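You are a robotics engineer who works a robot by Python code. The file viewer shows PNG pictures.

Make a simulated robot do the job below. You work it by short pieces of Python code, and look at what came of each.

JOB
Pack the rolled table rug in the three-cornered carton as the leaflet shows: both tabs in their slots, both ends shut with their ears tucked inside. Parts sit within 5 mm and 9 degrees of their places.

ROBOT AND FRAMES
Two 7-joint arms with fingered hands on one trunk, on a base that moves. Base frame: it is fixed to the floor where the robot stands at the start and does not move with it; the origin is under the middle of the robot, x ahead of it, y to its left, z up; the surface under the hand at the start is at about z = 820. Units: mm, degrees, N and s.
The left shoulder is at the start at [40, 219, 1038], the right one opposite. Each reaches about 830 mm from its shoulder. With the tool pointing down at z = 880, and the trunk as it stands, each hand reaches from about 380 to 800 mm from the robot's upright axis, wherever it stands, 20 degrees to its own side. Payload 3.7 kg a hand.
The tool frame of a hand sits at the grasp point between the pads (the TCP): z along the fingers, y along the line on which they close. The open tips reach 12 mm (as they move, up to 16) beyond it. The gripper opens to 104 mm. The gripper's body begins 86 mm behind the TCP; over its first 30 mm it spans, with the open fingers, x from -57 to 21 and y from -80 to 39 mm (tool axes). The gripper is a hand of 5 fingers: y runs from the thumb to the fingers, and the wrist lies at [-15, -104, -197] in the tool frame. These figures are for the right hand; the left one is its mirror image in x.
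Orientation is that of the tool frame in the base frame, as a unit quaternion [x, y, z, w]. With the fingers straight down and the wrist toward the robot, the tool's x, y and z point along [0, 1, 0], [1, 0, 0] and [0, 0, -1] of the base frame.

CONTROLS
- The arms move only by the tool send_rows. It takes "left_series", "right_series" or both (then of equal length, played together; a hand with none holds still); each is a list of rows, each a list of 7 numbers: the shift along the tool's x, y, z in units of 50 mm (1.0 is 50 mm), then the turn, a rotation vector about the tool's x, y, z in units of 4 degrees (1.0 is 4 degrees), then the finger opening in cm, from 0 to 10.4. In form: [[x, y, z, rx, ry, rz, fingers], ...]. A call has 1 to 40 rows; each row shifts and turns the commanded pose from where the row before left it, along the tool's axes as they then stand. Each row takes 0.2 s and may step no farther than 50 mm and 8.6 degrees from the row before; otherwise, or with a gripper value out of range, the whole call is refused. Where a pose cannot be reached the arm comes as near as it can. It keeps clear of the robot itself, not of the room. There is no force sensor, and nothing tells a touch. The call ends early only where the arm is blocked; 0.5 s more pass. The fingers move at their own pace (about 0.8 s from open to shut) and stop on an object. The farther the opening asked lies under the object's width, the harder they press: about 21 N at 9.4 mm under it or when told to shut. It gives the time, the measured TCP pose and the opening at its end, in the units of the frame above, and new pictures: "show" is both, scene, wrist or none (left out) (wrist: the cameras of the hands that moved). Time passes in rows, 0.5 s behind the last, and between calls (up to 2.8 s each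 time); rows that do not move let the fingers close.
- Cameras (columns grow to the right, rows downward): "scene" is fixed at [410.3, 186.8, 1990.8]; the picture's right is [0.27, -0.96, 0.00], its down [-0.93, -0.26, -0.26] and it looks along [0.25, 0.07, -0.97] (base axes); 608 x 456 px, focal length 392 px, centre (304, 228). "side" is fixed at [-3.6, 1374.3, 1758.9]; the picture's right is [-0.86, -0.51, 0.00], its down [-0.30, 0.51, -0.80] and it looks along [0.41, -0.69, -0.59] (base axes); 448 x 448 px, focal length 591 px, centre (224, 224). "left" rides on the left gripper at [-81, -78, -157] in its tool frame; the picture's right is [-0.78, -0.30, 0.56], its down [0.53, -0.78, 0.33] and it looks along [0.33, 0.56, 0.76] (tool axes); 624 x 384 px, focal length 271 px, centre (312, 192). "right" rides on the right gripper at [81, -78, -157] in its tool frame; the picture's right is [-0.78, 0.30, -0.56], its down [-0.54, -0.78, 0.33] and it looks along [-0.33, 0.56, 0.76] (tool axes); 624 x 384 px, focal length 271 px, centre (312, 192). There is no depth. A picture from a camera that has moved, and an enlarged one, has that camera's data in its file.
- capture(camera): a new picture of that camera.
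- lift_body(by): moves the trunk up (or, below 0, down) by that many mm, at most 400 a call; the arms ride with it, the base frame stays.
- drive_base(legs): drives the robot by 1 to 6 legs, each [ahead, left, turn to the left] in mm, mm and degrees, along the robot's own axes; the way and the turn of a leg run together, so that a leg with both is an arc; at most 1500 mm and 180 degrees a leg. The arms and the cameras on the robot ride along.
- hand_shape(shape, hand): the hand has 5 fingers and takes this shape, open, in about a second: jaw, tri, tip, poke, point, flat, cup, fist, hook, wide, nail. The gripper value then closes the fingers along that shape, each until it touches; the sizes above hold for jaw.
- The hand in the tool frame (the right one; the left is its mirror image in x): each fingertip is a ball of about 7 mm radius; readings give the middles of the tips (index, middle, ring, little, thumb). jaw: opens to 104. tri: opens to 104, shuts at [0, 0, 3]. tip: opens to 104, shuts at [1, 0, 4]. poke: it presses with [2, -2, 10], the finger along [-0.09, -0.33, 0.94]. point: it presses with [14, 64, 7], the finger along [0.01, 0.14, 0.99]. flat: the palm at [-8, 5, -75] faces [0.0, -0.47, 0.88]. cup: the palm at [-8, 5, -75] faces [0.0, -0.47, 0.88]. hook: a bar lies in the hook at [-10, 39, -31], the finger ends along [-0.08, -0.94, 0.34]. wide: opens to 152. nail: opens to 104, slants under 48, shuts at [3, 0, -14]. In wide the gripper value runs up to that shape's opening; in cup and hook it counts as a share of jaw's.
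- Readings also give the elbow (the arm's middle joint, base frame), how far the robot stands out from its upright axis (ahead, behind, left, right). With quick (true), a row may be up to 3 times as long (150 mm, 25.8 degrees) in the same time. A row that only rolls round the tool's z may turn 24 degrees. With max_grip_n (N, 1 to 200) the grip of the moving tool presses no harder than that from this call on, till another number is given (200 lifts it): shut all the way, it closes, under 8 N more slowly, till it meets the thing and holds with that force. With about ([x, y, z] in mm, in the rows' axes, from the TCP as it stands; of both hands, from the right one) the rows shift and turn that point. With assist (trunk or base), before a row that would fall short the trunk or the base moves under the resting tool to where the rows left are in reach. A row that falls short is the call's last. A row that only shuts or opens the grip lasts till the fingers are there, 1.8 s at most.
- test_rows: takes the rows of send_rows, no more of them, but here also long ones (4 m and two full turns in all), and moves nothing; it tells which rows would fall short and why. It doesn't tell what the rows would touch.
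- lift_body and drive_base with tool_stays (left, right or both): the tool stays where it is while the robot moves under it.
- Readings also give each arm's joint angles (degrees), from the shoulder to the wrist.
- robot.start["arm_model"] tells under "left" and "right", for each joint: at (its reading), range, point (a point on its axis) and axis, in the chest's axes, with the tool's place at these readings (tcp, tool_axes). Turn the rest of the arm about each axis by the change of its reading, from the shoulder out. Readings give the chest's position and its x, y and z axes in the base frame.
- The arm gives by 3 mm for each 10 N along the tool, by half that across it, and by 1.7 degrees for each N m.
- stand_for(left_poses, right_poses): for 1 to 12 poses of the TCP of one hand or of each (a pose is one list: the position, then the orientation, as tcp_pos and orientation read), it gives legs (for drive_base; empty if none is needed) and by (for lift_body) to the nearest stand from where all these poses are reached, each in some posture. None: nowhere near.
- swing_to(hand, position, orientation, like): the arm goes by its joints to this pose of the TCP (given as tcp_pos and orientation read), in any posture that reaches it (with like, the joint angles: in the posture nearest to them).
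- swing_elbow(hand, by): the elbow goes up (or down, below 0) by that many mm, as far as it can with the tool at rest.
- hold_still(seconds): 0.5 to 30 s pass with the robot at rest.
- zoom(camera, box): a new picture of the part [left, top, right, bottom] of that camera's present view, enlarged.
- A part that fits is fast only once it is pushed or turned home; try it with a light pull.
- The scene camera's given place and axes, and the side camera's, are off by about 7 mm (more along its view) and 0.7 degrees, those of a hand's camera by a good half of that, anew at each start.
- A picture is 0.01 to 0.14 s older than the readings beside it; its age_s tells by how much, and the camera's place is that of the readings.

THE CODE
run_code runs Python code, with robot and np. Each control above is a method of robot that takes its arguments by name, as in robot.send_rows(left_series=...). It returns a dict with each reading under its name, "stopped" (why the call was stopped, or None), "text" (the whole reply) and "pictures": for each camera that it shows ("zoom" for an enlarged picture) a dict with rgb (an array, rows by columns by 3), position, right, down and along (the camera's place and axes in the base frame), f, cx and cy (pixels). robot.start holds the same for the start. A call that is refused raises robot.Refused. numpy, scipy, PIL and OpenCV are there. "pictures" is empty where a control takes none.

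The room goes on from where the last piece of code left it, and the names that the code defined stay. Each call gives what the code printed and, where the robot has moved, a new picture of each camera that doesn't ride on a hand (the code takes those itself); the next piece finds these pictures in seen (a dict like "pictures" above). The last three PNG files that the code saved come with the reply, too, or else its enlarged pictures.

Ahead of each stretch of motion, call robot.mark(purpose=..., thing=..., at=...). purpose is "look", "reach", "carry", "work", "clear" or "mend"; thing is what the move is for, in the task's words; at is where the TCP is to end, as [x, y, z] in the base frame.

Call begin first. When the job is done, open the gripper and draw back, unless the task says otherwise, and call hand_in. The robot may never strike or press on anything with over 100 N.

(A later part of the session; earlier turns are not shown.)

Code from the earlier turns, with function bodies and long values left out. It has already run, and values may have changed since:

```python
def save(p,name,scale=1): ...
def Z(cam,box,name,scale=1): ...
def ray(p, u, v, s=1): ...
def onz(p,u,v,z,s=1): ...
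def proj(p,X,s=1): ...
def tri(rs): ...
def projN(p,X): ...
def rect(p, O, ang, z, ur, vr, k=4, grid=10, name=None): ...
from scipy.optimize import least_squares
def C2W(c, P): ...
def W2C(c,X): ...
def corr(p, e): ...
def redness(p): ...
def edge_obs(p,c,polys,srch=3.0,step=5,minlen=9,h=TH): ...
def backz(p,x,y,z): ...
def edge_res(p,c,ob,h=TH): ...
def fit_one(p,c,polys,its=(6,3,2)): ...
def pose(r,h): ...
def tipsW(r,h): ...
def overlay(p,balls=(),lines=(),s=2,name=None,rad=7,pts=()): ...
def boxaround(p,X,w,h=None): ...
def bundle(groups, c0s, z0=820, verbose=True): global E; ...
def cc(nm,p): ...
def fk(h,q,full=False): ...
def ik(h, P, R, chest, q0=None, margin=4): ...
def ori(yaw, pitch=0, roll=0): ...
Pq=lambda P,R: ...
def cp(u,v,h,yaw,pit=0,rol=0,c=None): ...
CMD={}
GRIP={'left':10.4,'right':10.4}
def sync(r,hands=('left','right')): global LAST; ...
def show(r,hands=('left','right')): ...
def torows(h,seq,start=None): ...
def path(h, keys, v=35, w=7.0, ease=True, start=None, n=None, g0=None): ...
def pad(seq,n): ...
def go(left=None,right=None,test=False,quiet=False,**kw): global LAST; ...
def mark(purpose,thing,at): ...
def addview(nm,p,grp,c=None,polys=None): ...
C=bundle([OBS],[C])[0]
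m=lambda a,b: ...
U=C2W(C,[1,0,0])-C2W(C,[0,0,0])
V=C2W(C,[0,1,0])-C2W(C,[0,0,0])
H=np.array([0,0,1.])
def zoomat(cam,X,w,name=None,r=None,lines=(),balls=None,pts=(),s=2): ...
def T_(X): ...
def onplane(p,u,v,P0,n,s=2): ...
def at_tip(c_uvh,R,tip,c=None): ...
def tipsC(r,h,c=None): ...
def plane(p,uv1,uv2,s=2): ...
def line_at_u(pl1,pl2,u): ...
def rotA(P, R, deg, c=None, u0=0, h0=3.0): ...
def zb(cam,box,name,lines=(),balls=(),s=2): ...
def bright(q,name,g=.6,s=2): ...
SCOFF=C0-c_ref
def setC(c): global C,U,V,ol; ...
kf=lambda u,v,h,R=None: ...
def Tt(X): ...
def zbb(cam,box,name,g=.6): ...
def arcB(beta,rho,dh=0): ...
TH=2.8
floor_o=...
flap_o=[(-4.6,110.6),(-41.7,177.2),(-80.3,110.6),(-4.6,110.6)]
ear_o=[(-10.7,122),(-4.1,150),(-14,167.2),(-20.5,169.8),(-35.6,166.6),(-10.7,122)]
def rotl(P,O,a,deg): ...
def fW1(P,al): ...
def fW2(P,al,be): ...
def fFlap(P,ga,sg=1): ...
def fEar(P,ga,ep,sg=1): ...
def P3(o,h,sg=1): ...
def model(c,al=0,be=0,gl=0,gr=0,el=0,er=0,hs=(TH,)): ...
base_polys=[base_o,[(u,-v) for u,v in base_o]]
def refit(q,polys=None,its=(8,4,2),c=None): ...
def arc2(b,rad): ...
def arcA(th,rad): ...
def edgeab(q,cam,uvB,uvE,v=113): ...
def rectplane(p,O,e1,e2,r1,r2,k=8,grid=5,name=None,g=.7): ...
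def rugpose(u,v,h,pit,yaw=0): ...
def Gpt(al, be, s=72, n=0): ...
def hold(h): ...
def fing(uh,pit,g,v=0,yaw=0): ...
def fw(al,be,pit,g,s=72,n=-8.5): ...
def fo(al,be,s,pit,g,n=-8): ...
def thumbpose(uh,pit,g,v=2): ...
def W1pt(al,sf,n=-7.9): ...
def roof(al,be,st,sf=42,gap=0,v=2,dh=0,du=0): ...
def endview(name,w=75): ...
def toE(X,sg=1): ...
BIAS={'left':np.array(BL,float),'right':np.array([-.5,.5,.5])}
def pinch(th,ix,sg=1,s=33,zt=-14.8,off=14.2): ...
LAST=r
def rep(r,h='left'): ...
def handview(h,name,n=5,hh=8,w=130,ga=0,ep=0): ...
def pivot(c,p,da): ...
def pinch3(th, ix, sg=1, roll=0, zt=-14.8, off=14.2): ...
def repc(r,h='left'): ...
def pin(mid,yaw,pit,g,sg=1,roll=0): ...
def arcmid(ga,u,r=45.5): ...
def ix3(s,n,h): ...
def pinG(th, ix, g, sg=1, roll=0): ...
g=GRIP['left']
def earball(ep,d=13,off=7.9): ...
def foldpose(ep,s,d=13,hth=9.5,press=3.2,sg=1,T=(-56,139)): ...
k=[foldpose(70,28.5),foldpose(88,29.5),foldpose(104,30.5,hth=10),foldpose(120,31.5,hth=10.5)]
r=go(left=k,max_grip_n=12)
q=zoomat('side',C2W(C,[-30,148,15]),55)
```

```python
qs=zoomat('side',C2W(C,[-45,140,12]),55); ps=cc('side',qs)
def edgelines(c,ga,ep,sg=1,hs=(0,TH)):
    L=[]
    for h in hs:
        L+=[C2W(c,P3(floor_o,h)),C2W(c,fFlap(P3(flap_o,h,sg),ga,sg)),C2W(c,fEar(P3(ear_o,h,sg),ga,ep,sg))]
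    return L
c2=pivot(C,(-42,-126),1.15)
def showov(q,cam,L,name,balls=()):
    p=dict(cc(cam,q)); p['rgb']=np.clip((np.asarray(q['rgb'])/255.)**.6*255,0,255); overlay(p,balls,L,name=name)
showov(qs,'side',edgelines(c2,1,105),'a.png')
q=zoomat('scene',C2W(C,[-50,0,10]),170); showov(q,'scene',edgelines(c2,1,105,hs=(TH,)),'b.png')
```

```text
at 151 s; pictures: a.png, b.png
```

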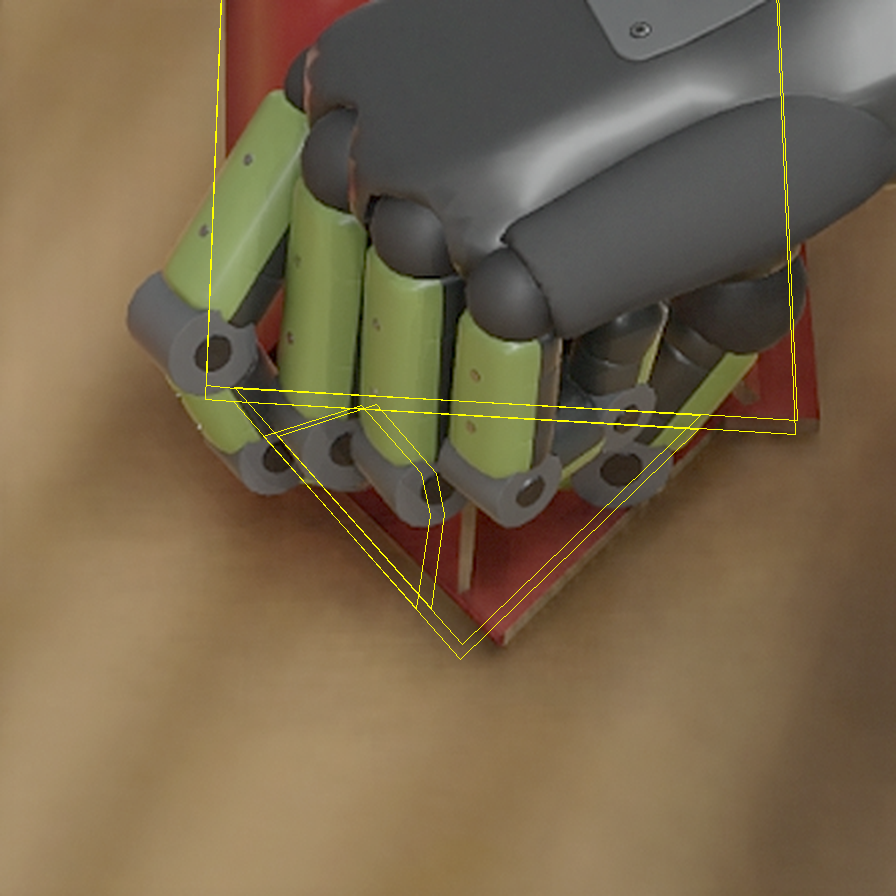

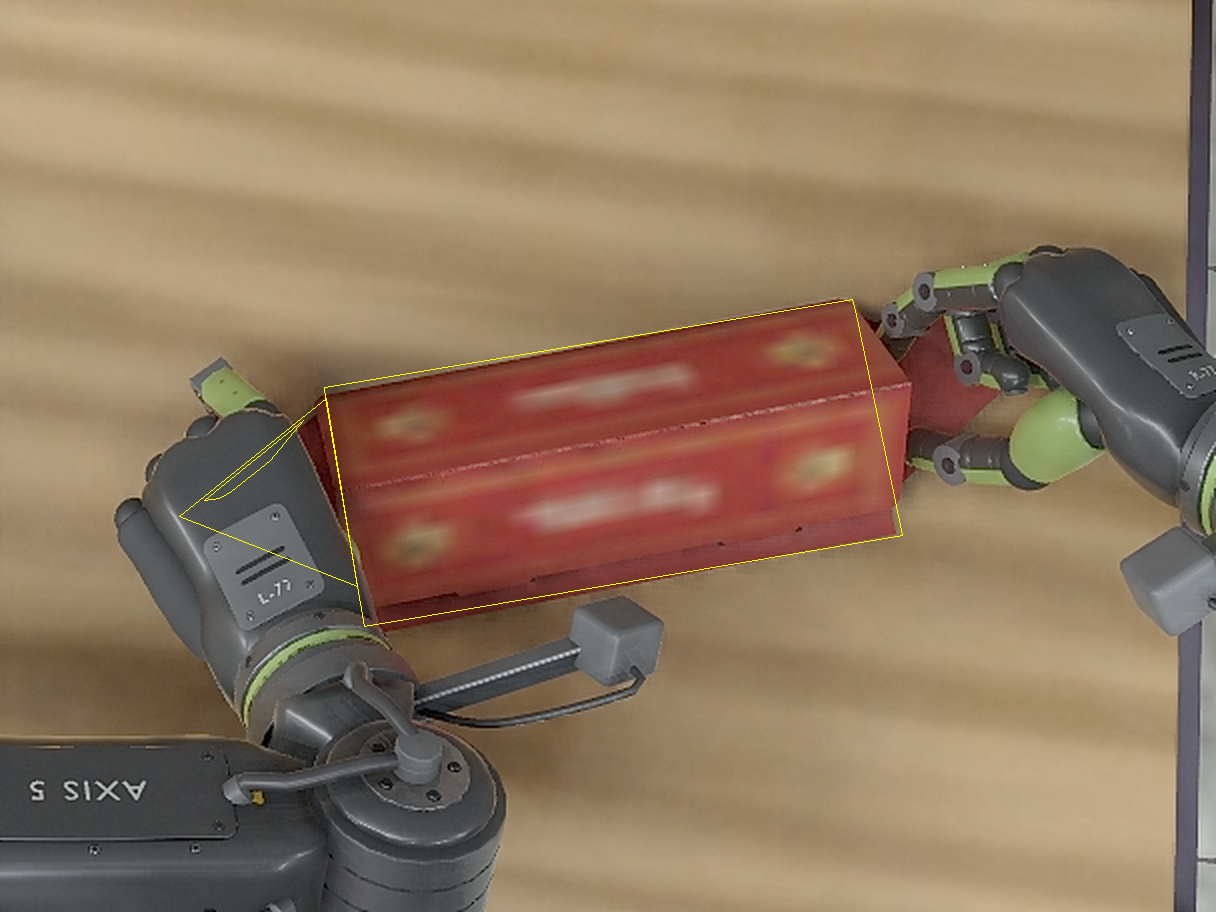

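```python
setC(pivot(C,(-42,-126),2.2)); print(C); repc(LAST); print(toE(tipsC(LAST,'left'))[[0,4]])
T=(-58.5,137.5)
k0=[foldpose(95,29,d=14,hth=11,press=0,T=T)]
k1=[foldpose(95,29,d=14,hth=9.5,press=3,T=T),foldpose(95,29,d=14,hth=9.5,press=6.5,T=T)]
g=k0[0][2]; k1=[(a[0],a[1],g) for a in k1]
k2=[foldpose(e,s,d=d,hth=10,press=6.5,T=T) for e,s,d in [(110,30,14),(124,31,13.5),(138,32,12.5)]]
print([round(float(x[2]),2) for x in k0+k1+k2])
mark('work','left ear',k2[-1][0])
r=go(left=path('left',k0,n=2,ease=False)+k1+k2,max_grip_n=15); repc(r); print(toE(tipsC(r,'left'))[[0,4]])
qs=zoomat('side',C2W(C,[-45,140,12]),55); showov(qs,'side',edgelines(C,0,135,hs=(0,)),'a.png')
q=zoomat('left',C2W(C,[-28,150,12]),150); bright(q,'b.png')
```

```text
[555.8 100.   25.9 821.7]
ix [-17.3 142.9  14.9] th [-38.7 138.   12.4]
[[ 21.5   4.4  14.9]
 [ 27.6 -16.7  12.4]]
[2.77, 2.77, 2.77, 2.39, 2.02, 1.69]
t 153.1 stopped None
left C [-41.8 142.2  -5.6] err [-0.2 -2.4  2.7] [-0.1 -0.4 -0. ] w 12.2 q [  69.   23. -106.  118.   21. -106.  121.] elb z 1055.5
ix [-31.6 141.2  12.8] th [-52.7 136.4  10.1]
[[ 27.   -8.9  12.8]
 [ 33.  -29.7  10.1]]
at 153 s; pictures: scene, side, a.png, b.png
```

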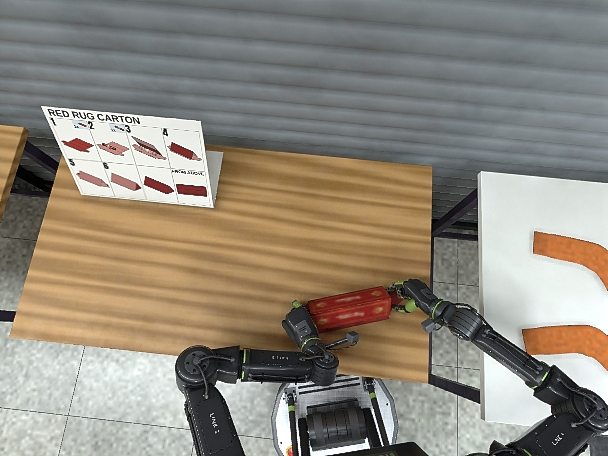

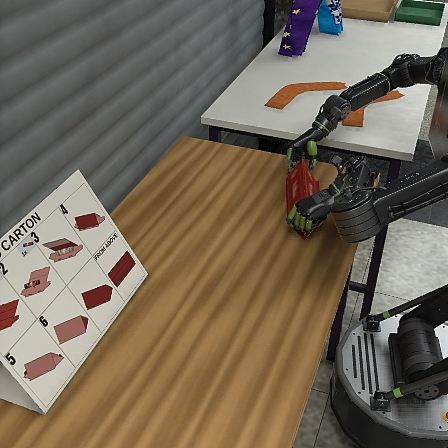

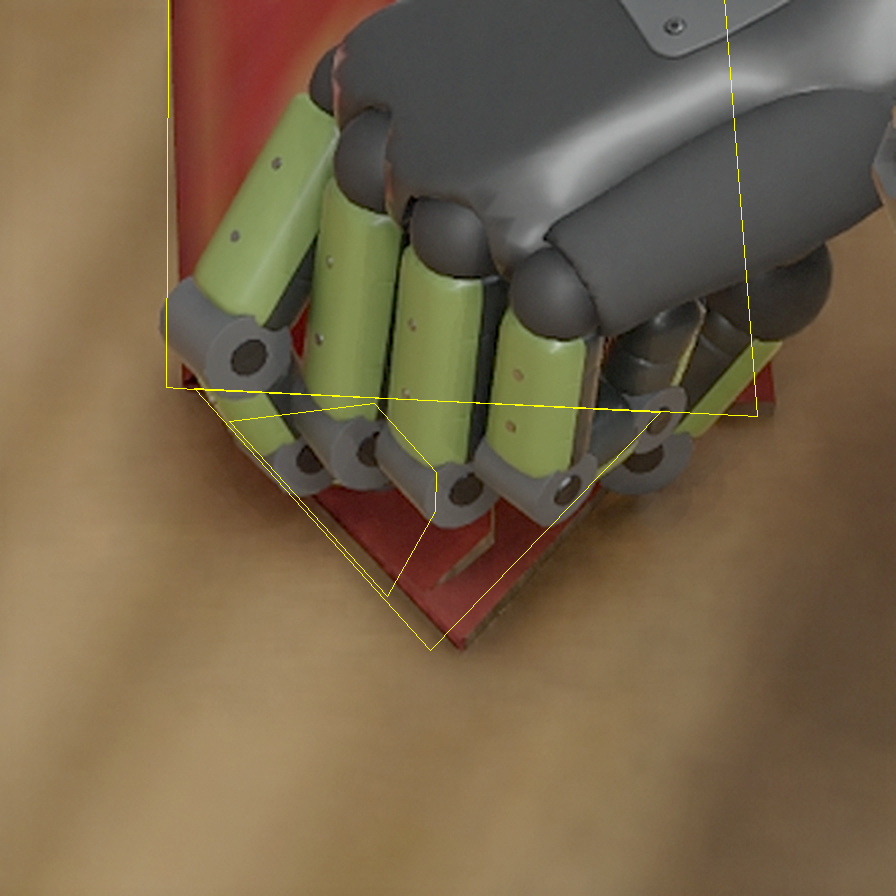

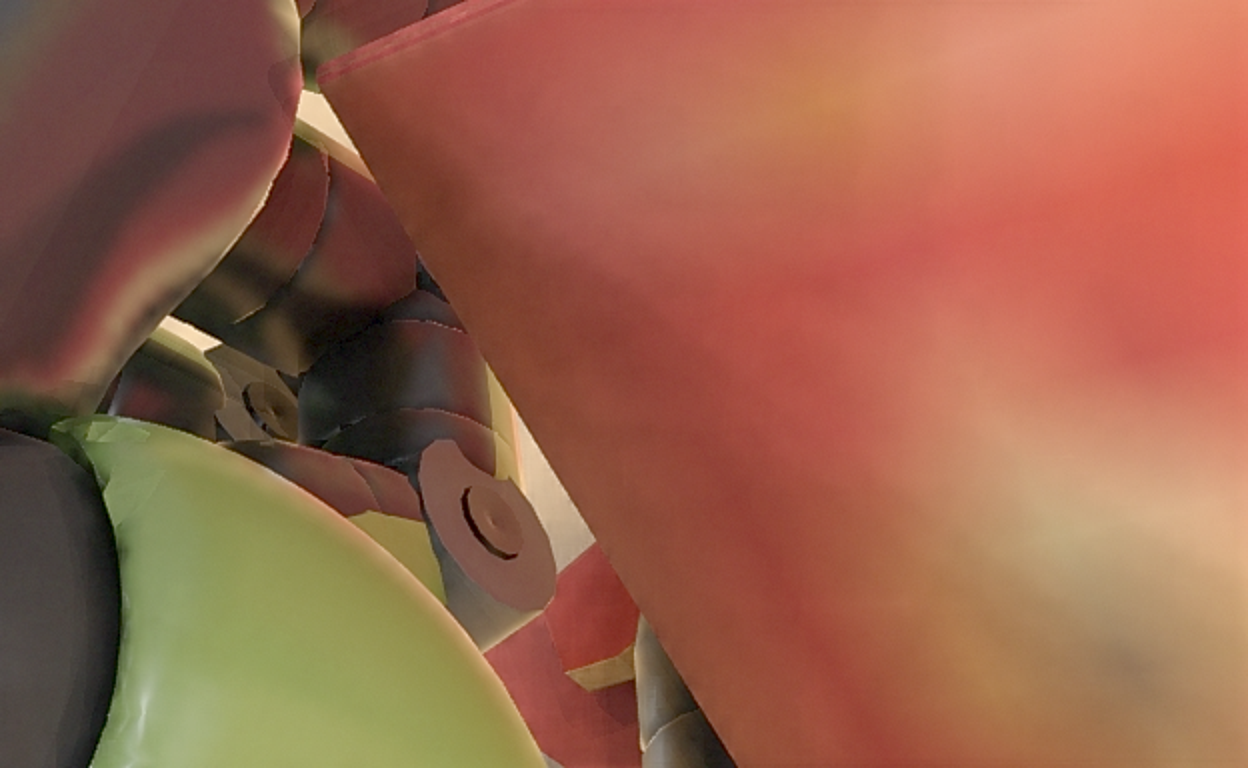

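```python
setC(pivot(C,(-42,-126),0.8)); print(C)
k=[pinch3((-56,140,12),ix3(31,-1,17)),pinch3((-55,143,22),ix3(32,8,25)),pinch3((-58,150,42),ix3(34,22,42))]
mark('clear','left ear',k[-1][0])
r=go(left=path('left',k,v=9,w=6),max_grip_n=15); repc(r)
qs=zoomat('side',C2W(C,[-45,140,12]),55); showov(qs,'side',edgelines(C,15,90,hs=(0,)),'a.png'); bright(qs,'c.png')
q=zoomat('left',C2W(C,[-28,150,12]),150); showov(q,'left',edgelines(C,15,90,hs=(TH,)),'b.png')
```

```text
[553.9  99.8  26.7 821.7]
t 155.2 stopped None
left C [-33.4 154.3  28.5] err [-0.3 -3.   1.3] [ 0.1 -0.2 -0.2] w 37.2 q [ 74.  31. -98. 122.  34. -96. 109.] elb z 1085.7
ix [ -8.3 158.6  41.8] th [-59.4 145.7  43.7]
at 155 s; pictures: scene, side, a.png, c.png, b.png
```

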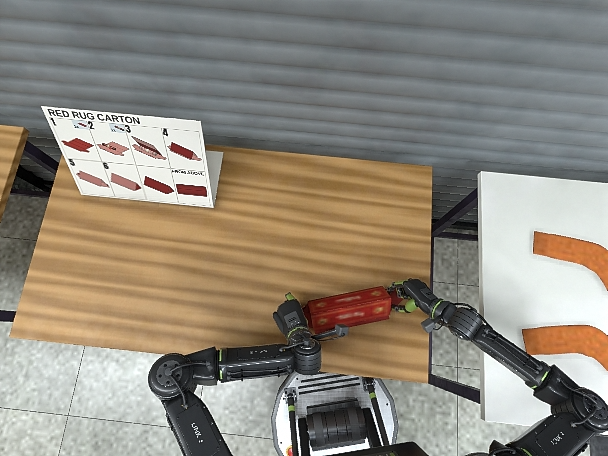

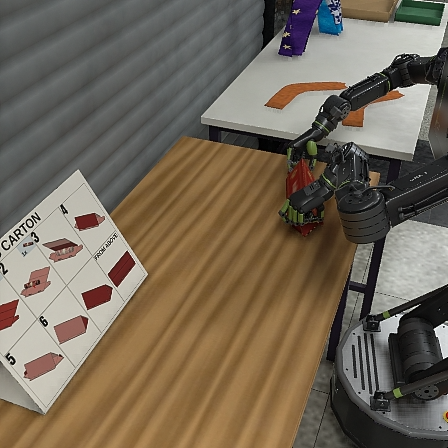

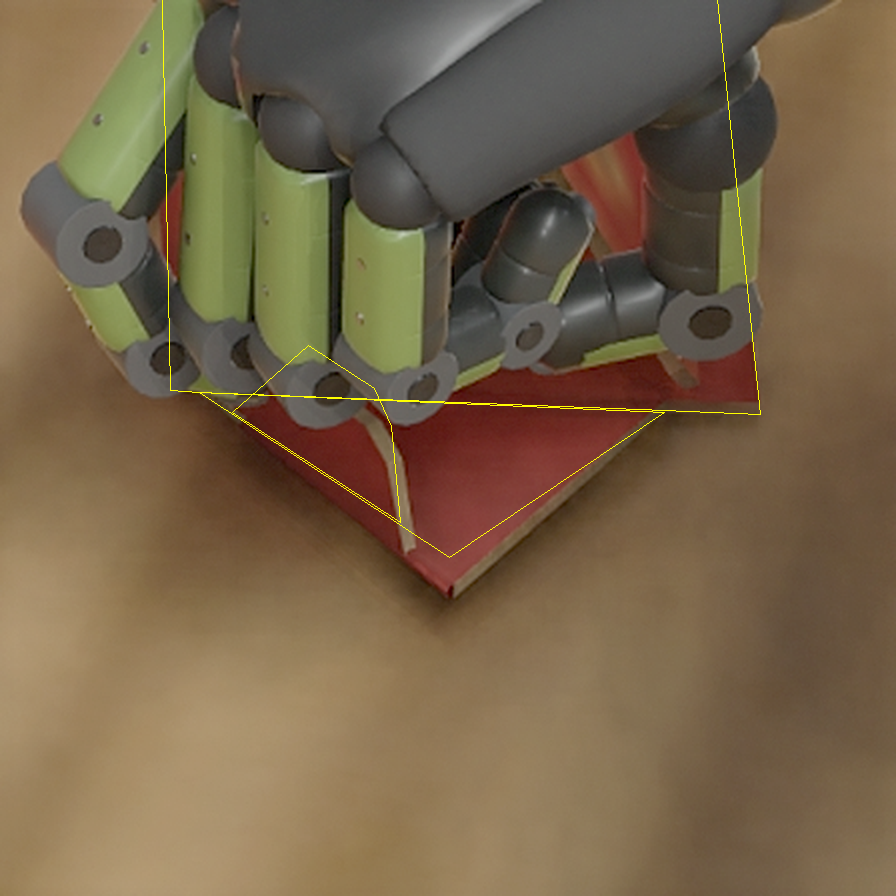

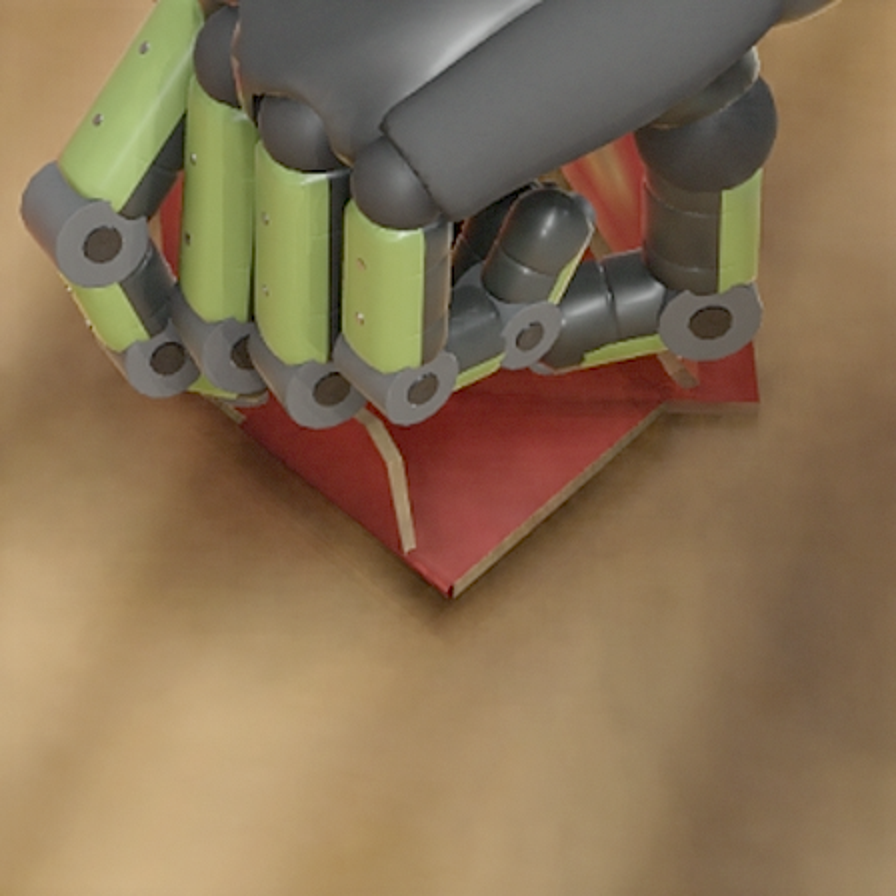

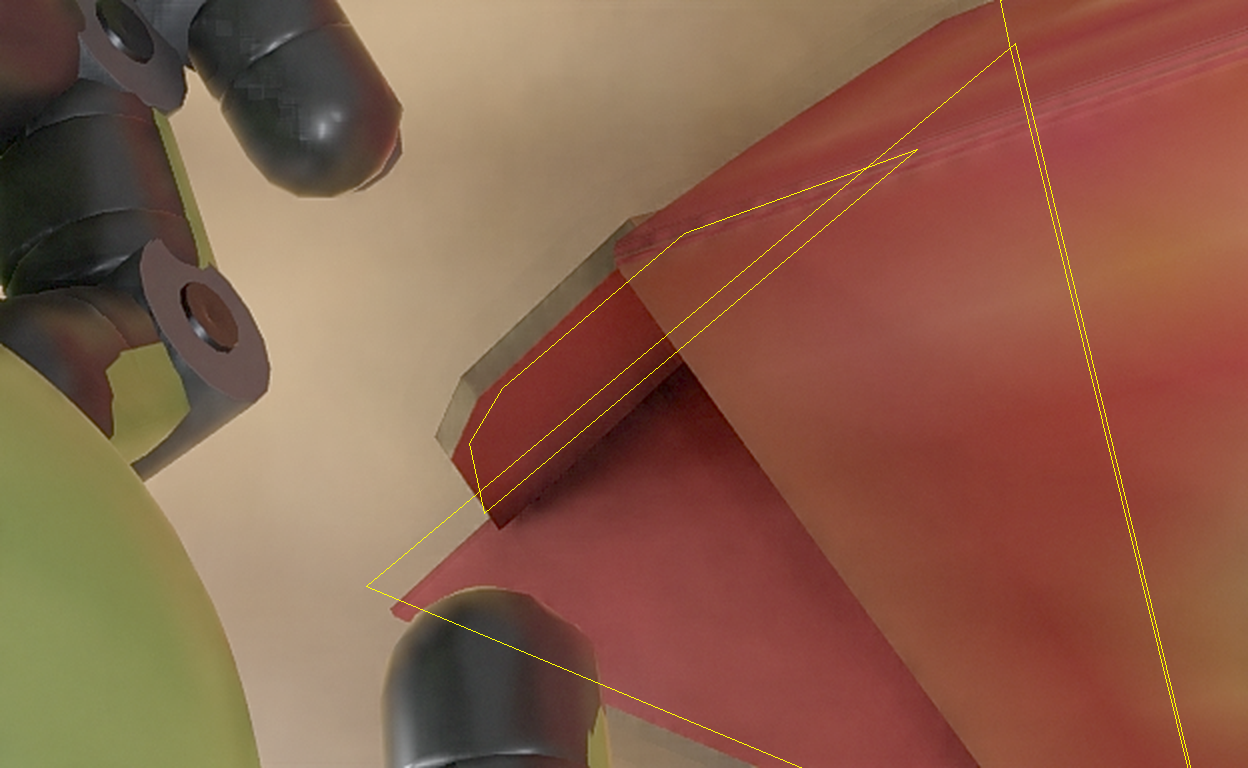

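```python
def fitend(obs,sg=1,x0=(8,88),c=None,prior=3.0):
    # obs: list of (picture(corrected), [(kind,(u,v,h),(px,py))]); each picture gets its own 3D offset (weak prior)
    c=C if c is None else c
    def X(kind,p,ga,ep):
        p=np.array([[p[0],sg*p[1],p[2]]],float)
        return C2W(c,{'b':lambda:p,'f':lambda:fFlap(p,ga,sg),'e':lambda:fEar(p,ga,ep,sg)}[kind]())[0]
    def f(x):
        r=[]
        for i,(p,pts) in enumerate(obs):
            o=x[2+3*i:5+3*i]; r+=list(o/prior)
            for kind,pp,px in pts:
                W=X(kind,pp,x[0],x[1])+o[0]*U+o[1]*V+o[2]*H; w=(W-p['position'])@p['along']
                r+=list((proj(p,W,2)-px)/2*w/p['f']/0.4)
        return np.array(r)
    s=least_squares(f,np.r_[x0,np.zeros(3*len(obs))],loss='soft_l1'); sd=np.sqrt(np.diag(np.linalg.inv(s.jac.T@s.jac)))
    print('ga,ep',s.x[:2].round(1),'+-',sd[:2].round(1),'offs',s.x[2:].round(1),'res',(s.fun*.4).round(1)); return s.x
ps=cc('side',qs); pl=cc('left',q)
o1=[('f',(-41.7,177.2,2.8),(453,586)),('f',(-41.7,177.2,0),(453,599)),('b',(-96,110.4,2.8),(759,402)),('e',(-35.6,166.6,1.4),(409,551)),('e',(-20.5,169.8,1.4),(395,460)),('e',(-14,167.2,1.4),(374,422))]
o2=[('e',(-14,167.2,2.8),(477,398)),('e',(-20.5,169.8,2.8),(452,458)),('e',(-14,167.2,0),(460,377)),('e',(-20.5,169.8,0),(436,436)),('e',(-4.1,150,0),(630,218)),('f',(-41.7,177.2,2.8),(393,611)),('e',(-35.6,166.6,2.8),(499,529))]
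x=fitend([(ps,o1)]); x=fitend([(pl,o2)]); x=fitend([(ps,o1),(pl,o2)])
```

```text
ga,ep [ 9.3 85.1] +- [0.5 1.7] offs [-0.6 -0.1 -0.2] res [-0.1 -0.  -0.  -0.3 -0.8 -0.5 -0.4  1.2 -0.1  0.1  0.5 -0.2  0.3  0.3  0.1]
ga,ep [ 7.8 84.1] +- [1.2 2.1] offs [-0.9  0.2  2. ] res [-0.1  0.   0.3 -0.1  0.1  0.3 -0.1 -0.  -0.   0.4 -0.2 -0.2  0.1 -0.3 -0.2  0.1  0.4]
ga,ep [ 8.9 84.2] +- [0.6 1.2] offs [-0.7 -0.4 -0.1 -0.9  0.5  1.2] res [-0.1 -0.1 -0.  -0.2 -0.7 -0.4 -0.3  1.3 -0.3  0.2  0.6 -0.3  0.4  0.1  0.3 -0.1  0.1  0.2 -0.   0.1  0.3 -0.1  0.1 -0.1  0.3 -0.3  0.   0.2 -0.7 -0.2 -0.2
  0.5]
at 155 s; pictures: none, as the robot has not moved
```

```python
print(base_polys if len(str(base_polys))<1500 else str(base_polys)[:1500])
Rl=ori(C[2],3,-12)
kl=[(C2W(C,[-36,150,75]),ori(C[2]+10,2,-4),8.0),(C2W(C,[-41,100,98]),ori(C[2]+3,3,-9),10.4),(C2W(C,[-42,66,96]),Rl,10.4)]
P0,R0=CMD['right']
kr=[(P0+16*H-6*V,R0,3.4),(C2W(C,[-33,-155,40]),ori(C[2]+2,0.5,12),8.5),(C2W(C,[-31,-161,36]),ori(C[2],0.5,0),10.4)]
sl=path('left',kl,v=30); sr=path('right',kr,v=20,w=6.5)
r=go(left=sl,right=sr,test=True)
```

```text
[[(-96, 0), (-96, 110.4), (-80.3, 110.4), (-41.7, 177.2), (-35.6, 166.6), (-20.5, 169.8), (-14, 167.2), (-4.1, 150), (-10.7, 122), (-4.6, 110.8)], [(-96, 0), (-96, -110.4), (-80.3, -110.4), (-41.7, -177.2), (-35.6, -166.6), (-20.5, -169.8), (-14, -167.2), (-4.1, -150), (-10.7, -122), (-4.6, -110.8)]]
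8 rows: every row is in reach
left fingertips at the last pose, as now bent (base frame): [[509.0, 149.0, 931.0], [476.0, 152.0, 963.0], [466.0, 167.0, 968.0], [458.0, 177.0, 971.0], [462.0, 126.0, 935.0]]
right fingertips at the last pose, as now bent (base frame): [[615.0, -49.0, 854.0], [599.0, -67.0, 905.0], [602.0, -83.0, 913.0], [606.0, -93.0, 920.0], [578.0, -67.0, 856.0]]
at 155 s; pictures: scene, side
```

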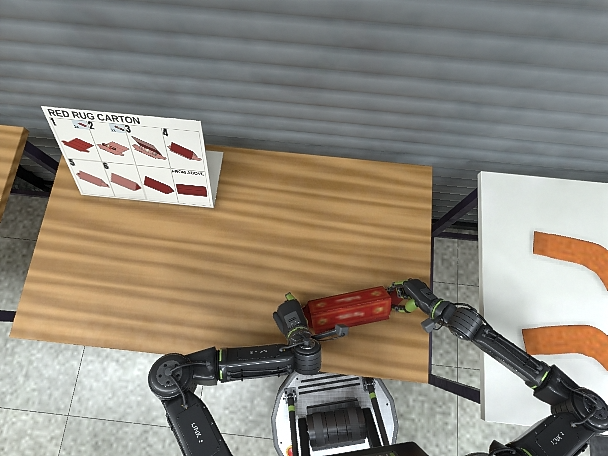

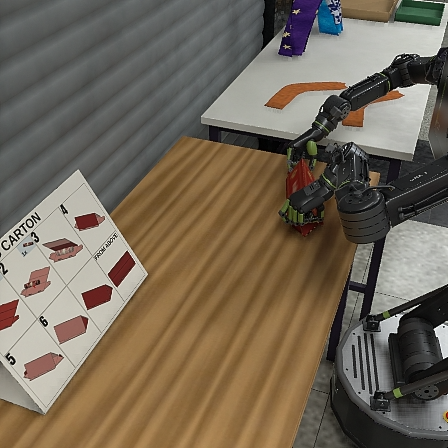

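```python
mark('reach','carton roof (hold) and right ear',kr[-1][0])
r=go(left=sl,right=sr)
r=robot.hand_shape(shape='jaw',hand='left'); r=robot.hand_shape(shape='nail',hand='right'); LAST=r; GRIP['left']=GRIP['right']=10.4
q=robot.zoom(camera='scene',box=[282,256,412,354])['pictures']['zoom']
polys=[[(-96,0),(-96,110.4),(-80.3,110.4)],base_polys[1],[(1.5,-110),(1.5,110)]]
c2=refit(q,polys[:2],its=(5,3,2)); print(W2C(C,C2W(c2,[-42,110,0])),W2C(C,C2W(c2,[-42,-160,0])))
showov(q,'scene',model(c2-SCOFF,119.2,120,gl=9,el=85),'a.png')
q=zoomat('right',C2W(C,[-45,-140,3]),190); showov(q,'right',edgelines(C,0,0,-1,hs=(TH,)),'b.png',tipsW(LAST,'right')[[0,4]])
qs=zoomat('side',C2W(C,[-45,130,20]),65); showov(qs,'side',edgelines(C,9,85,hs=(0,)),'c.png')
```

```text
t 157.9 stopped None
left C [-45.5  63.3  97.9] err [-2.  -4.   1.9] [-0.1  0.1 -0.1] w 98.0 q [ 79.  26. -89. 123.  44. -87. 104.] elb z 1110.9
right C [ -32.1 -159.6   36.8] err [-1.6  0.8  0.8] [ 0.1  0.3 -0.1] w 91.5 q [ 37.  58. -51. 127.  34. -77.  57.] elb z 1028.6
fit [552.63, 103.22, 26.66, 821.69] 59 0.18
[-41.5 113.7   0. ] [ -41.8 -156.3    0. ]
at 162 s; pictures: scene, side, a.png, b.png, c.png
```

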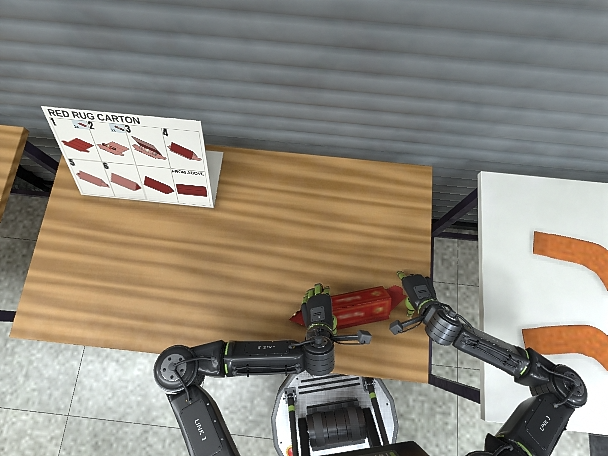

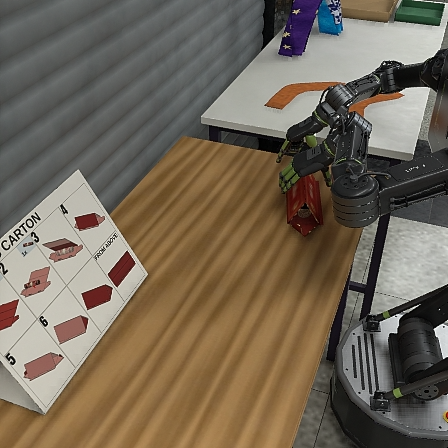

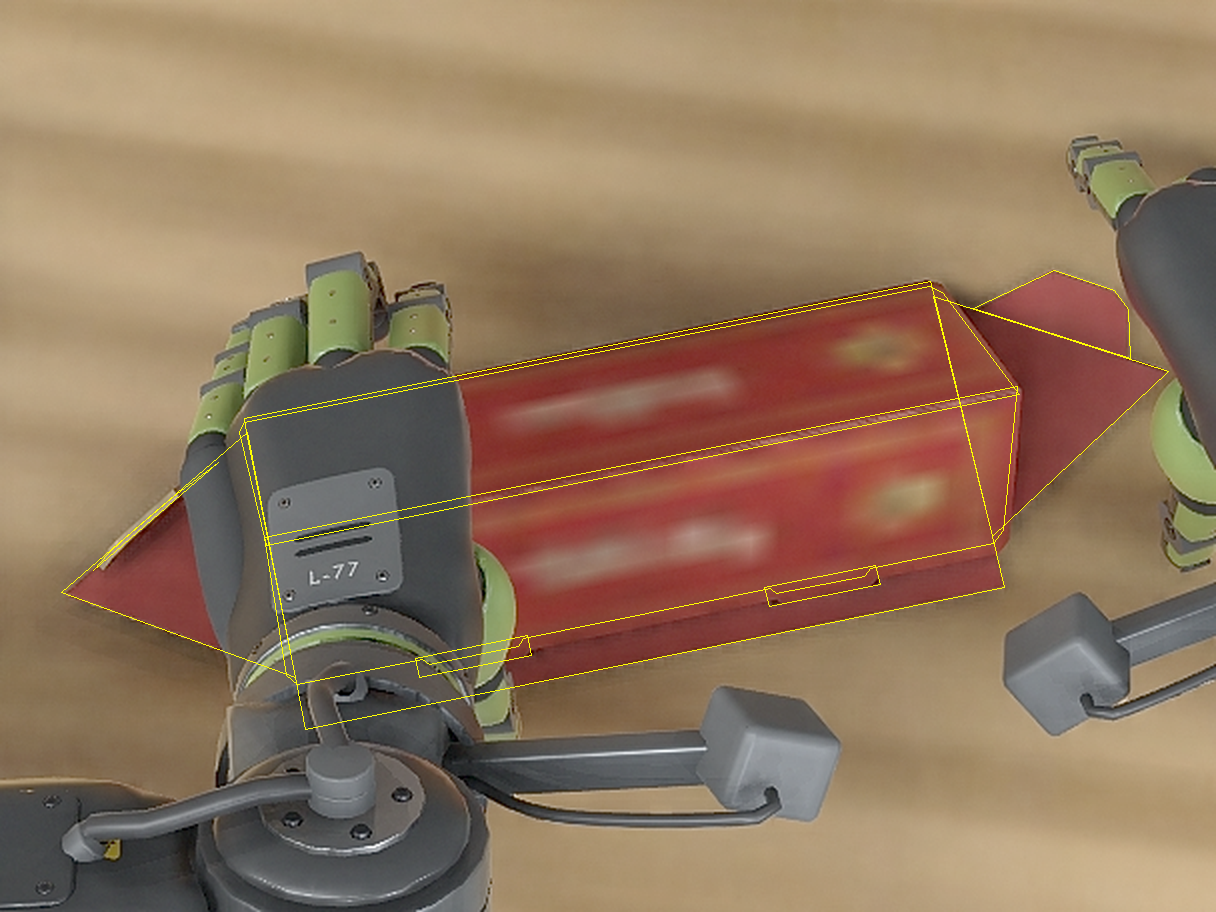

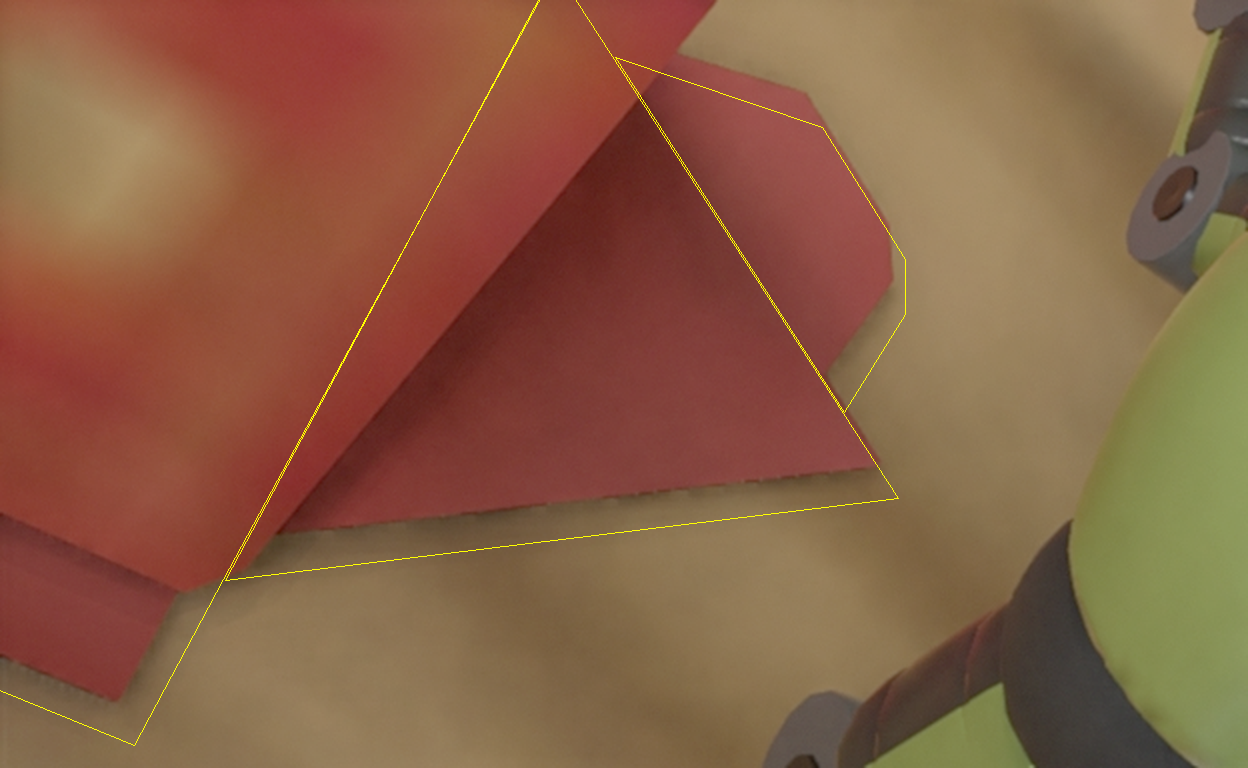

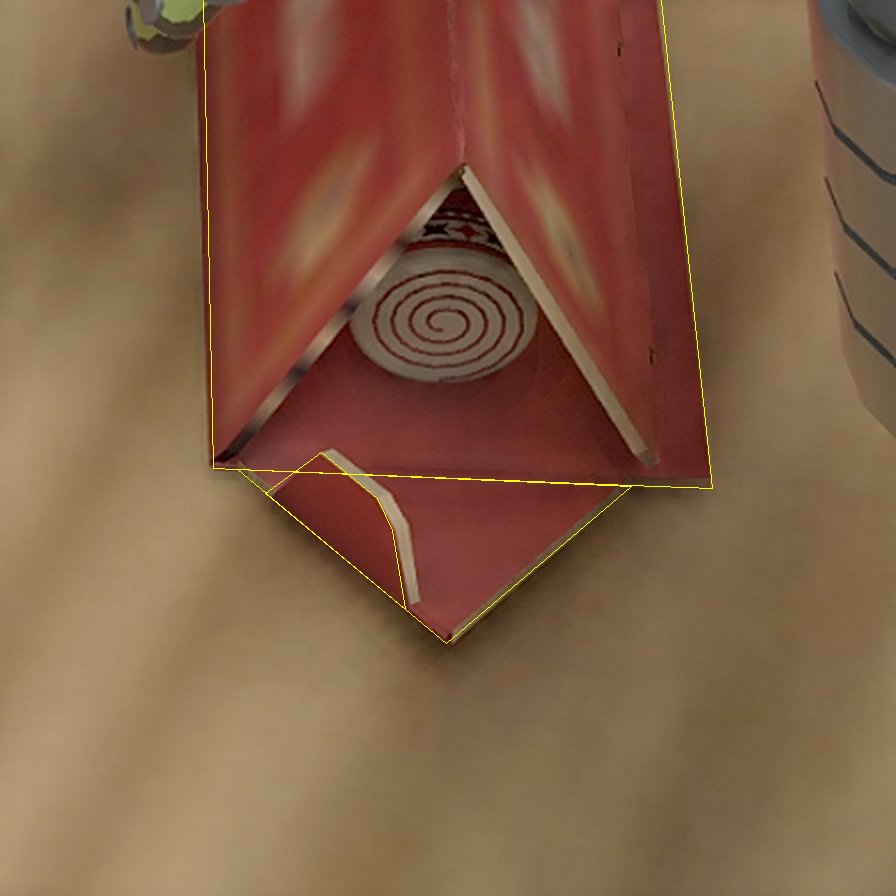

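```python
setC(c2); print(C)
BIAS['left']=np.array([-1.5,-1.5,1.0]); BIAS['right']=np.array([-.8,.5,.5])
def roofhold(hnd,v,lean,dh=0,dg=0,st=38):
    sg=1 if hnd=='left' else -1
    t=Gpt(119.2,120,st,-8.6); f=W1pt(119.2,st,-7.9); pit=3.0
    R=ori(C[2],pit,-sg*lean); g=(f[0]+1.0-t[0]-14.9)/10
    P=C2W(C,np.array([t[0],v,t[1]+dh])-BIAS[hnd])-R@np.array([0,-(g*5+7.6),2.8])
    return P,R,g+dg
kl=[roofhold('left',58,12,dh=18,dg=2.0),roofhold('left',55,12,dh=3,dg=.4),roofhold('left',55,12,dh=-5,dg=-.1)]
print([round(float(x[2]),2) for x in kl])
kr=[pinch3((-61.3,161,24),(-0.3,161,23.5),-1),pinch3((-61.3,161,13),(-0.3,161,12.5),-1)]
mark('reach','right ear',kr[-1][0])
sl=path('left',kl[:2],v=14)+path('left',kl[2:],n=2,ease=False,start=kl[1][:2],g0=kl[1][2])
r=go(left=sl,right=path('right',kr,v=9),max_grip_n=14); print(tipsC(r,'left')); repc(r,'right')
q=zoomat('right',C2W(C,[-30,-158,3]),150); showov(q,'right',edgelines(C,0,0,-1,hs=(TH,)),'a.png',tipsW(LAST,'right')[[0,4]])
q=zoomat('left',C2W(C,[-60,40,30]),220); bright(q,'b.png')
```

```text
[552.6 103.2  26.7 821.7]
[5.84, 4.24, 3.74]
t 164.0 stopped None
left C [-41.2  53.9  46.4] err [ 0.2 -3.5  3.9] [-0.1 -0.  -0.1] w 40.3 q [ 73.  26. -94. 119.  35. -82. 104.] elb z 1080.6
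right C [ -30.1 -160.7   -2. ] err [-0.8  1.6  0.6] [ 0.2  0.4 -0. ] w 46.0 q [ 32.  56. -53. 123.  28. -72.  58.] elb z 1014.9
[[-14.3  47.4  41.8]
 [-13.5  64.2  40.1]
 [-15.5  80.2  39.4]
 [-14.5  98.1  47.6]
 [-69.3  52.7  44.4]]
ix [   0.4 -159.5   12.1] th [ -61.  -159.3   11.9]
at 164 s; pictures: scene, side, a.png, b.png
```

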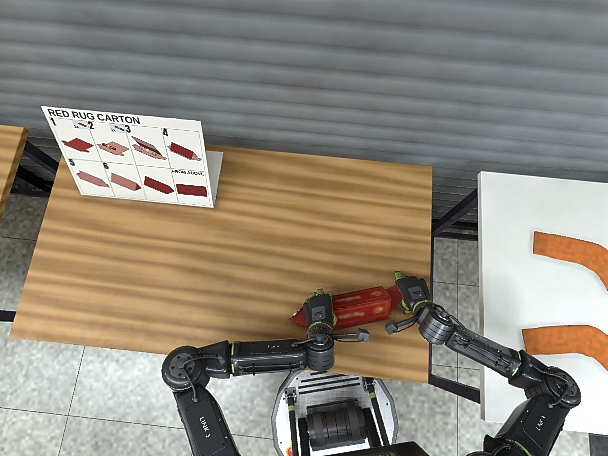

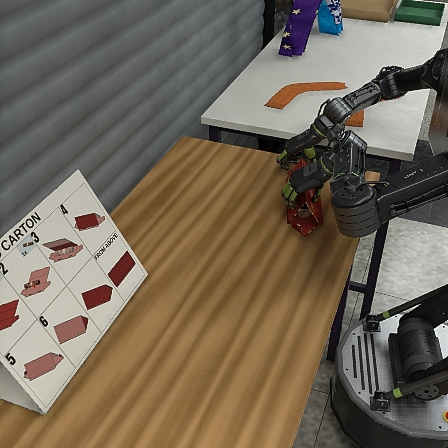

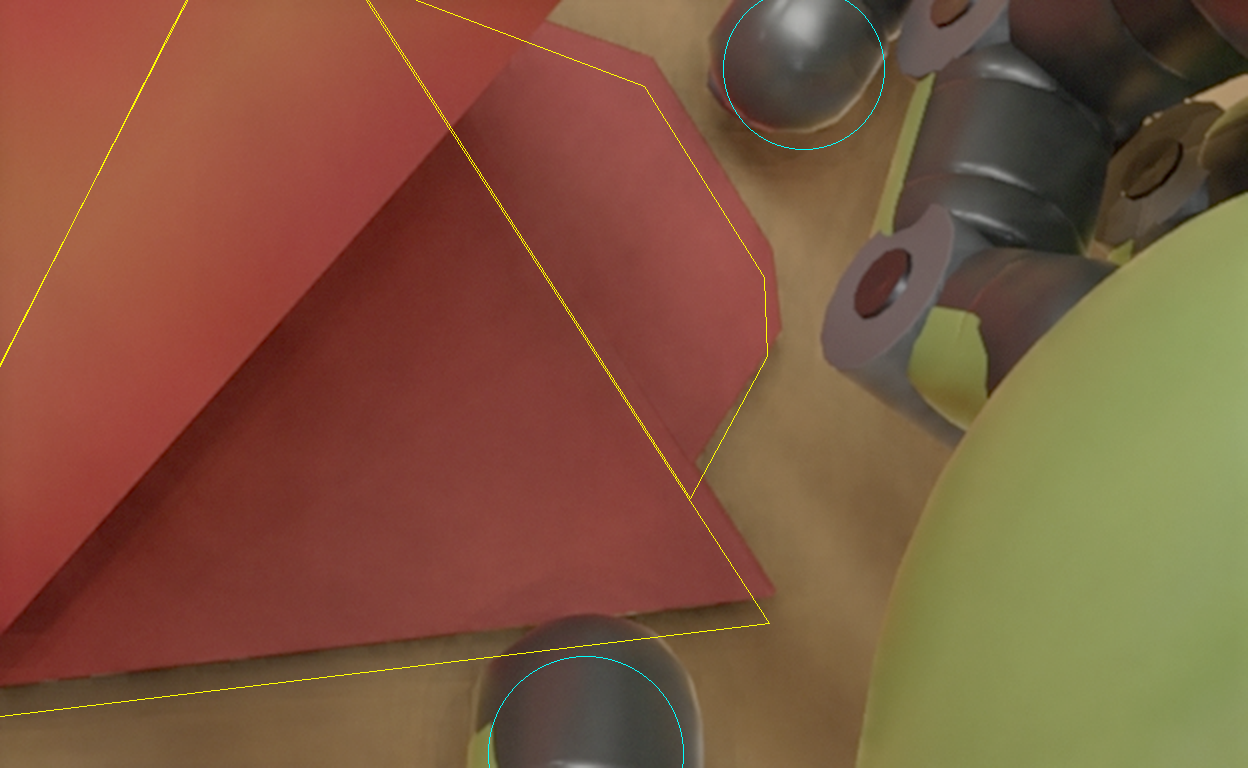

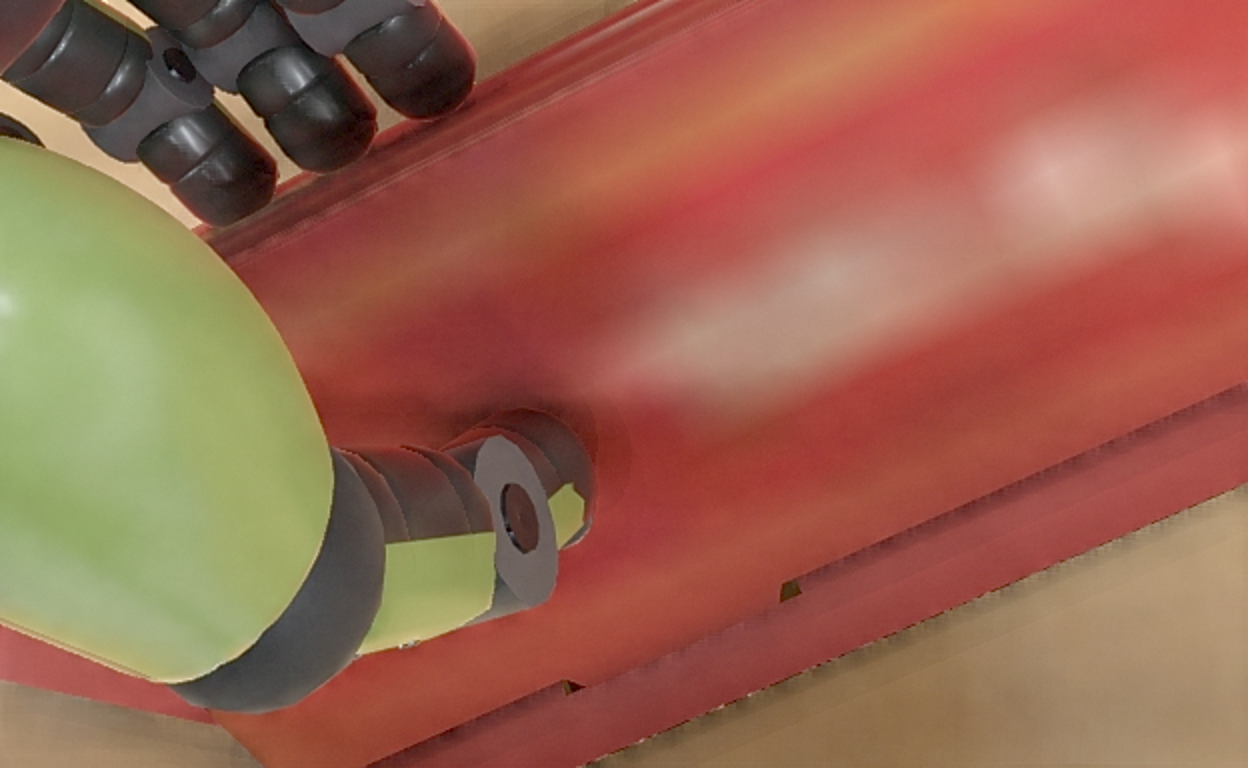

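```python
BIAS['right']=np.array([-1.8,2.5,0.0])
k=[pinch3((-61.4,160,9.5),(-0.4,160,9.0),-1),pinch3((-61.4,160,2.6),(-0.4,160,2.1),-1)]
sr=path('right',k,v=3.6,ease=False)
P,R,_=k[-1]
mark('reach','right ear',P)
r=go(right=sr,left=path('left',[roofhold('left',55,12,dh=-7.5,dg=-.1)],n=2,ease=False),max_grip_n=14); repc(r,'right')
mark('work','right ear',P)
r=go(right=[(P,R,3.0),(P,R,3.0)],max_grip_n=14); repc(r,'right')
midr=np.array([-30.9,160,2.35])
k=[pin(midr+[0,0,4],0,0.5,3.0,-1),pin(midr+[0,-0.6,11],0,-2,3.0,-1)]
r=go(right=path('right',k,v=3,ease=False)); repc(r,'right')
q=zoomat('right',C2W(C,[-30,-158,8]),150); bright(q,'a.png')
```

```text
t 165.1 stopped None
left C [-41.2  53.9  45.2] err [ 0.2 -3.5  5.2] [-0.1 -0.3 -0. ] w 40.3 q [ 73.  26. -94. 119.  35. -82. 104.] elb z 1079.0
right C [ -30.9 -161.4   -8. ] err [-2.5  1.1  4.5] [ 0.3  0.2 -0. ] w 46.1 q [ 32.  56. -54. 122.  28. -70.  58.] elb z 1013.6
ix [  -0.5 -160.2    6.3] th [ -61.9 -160.     5.8]
t 166.0 stopped None
right C [ -29.3 -163.    -8.6] err [-0.3  0.4  3.9] [ 0.3  0.2 -0.2] w 42.3 q [ 32.  56. -54. 122.  27. -70.  58.] elb z 1015.4
ix [  -1.2 -162.6    5.6] th [ -58.2 -161.3    6.6]
t 167.3 stopped None
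right C [ -29.4 -166.6   -2.3] err [ 0.9 -3.7 -0.8] [-0.  -0.1 -0.4] w 35.8 q [ 31.  57. -53. 123.  25. -70.  59.] elb z 1015.7
ix [  -6.3 -164.4   12.6] th [ -55.1 -166.7   11.9]
at 168 s; pictures: scene, side, a.png
```

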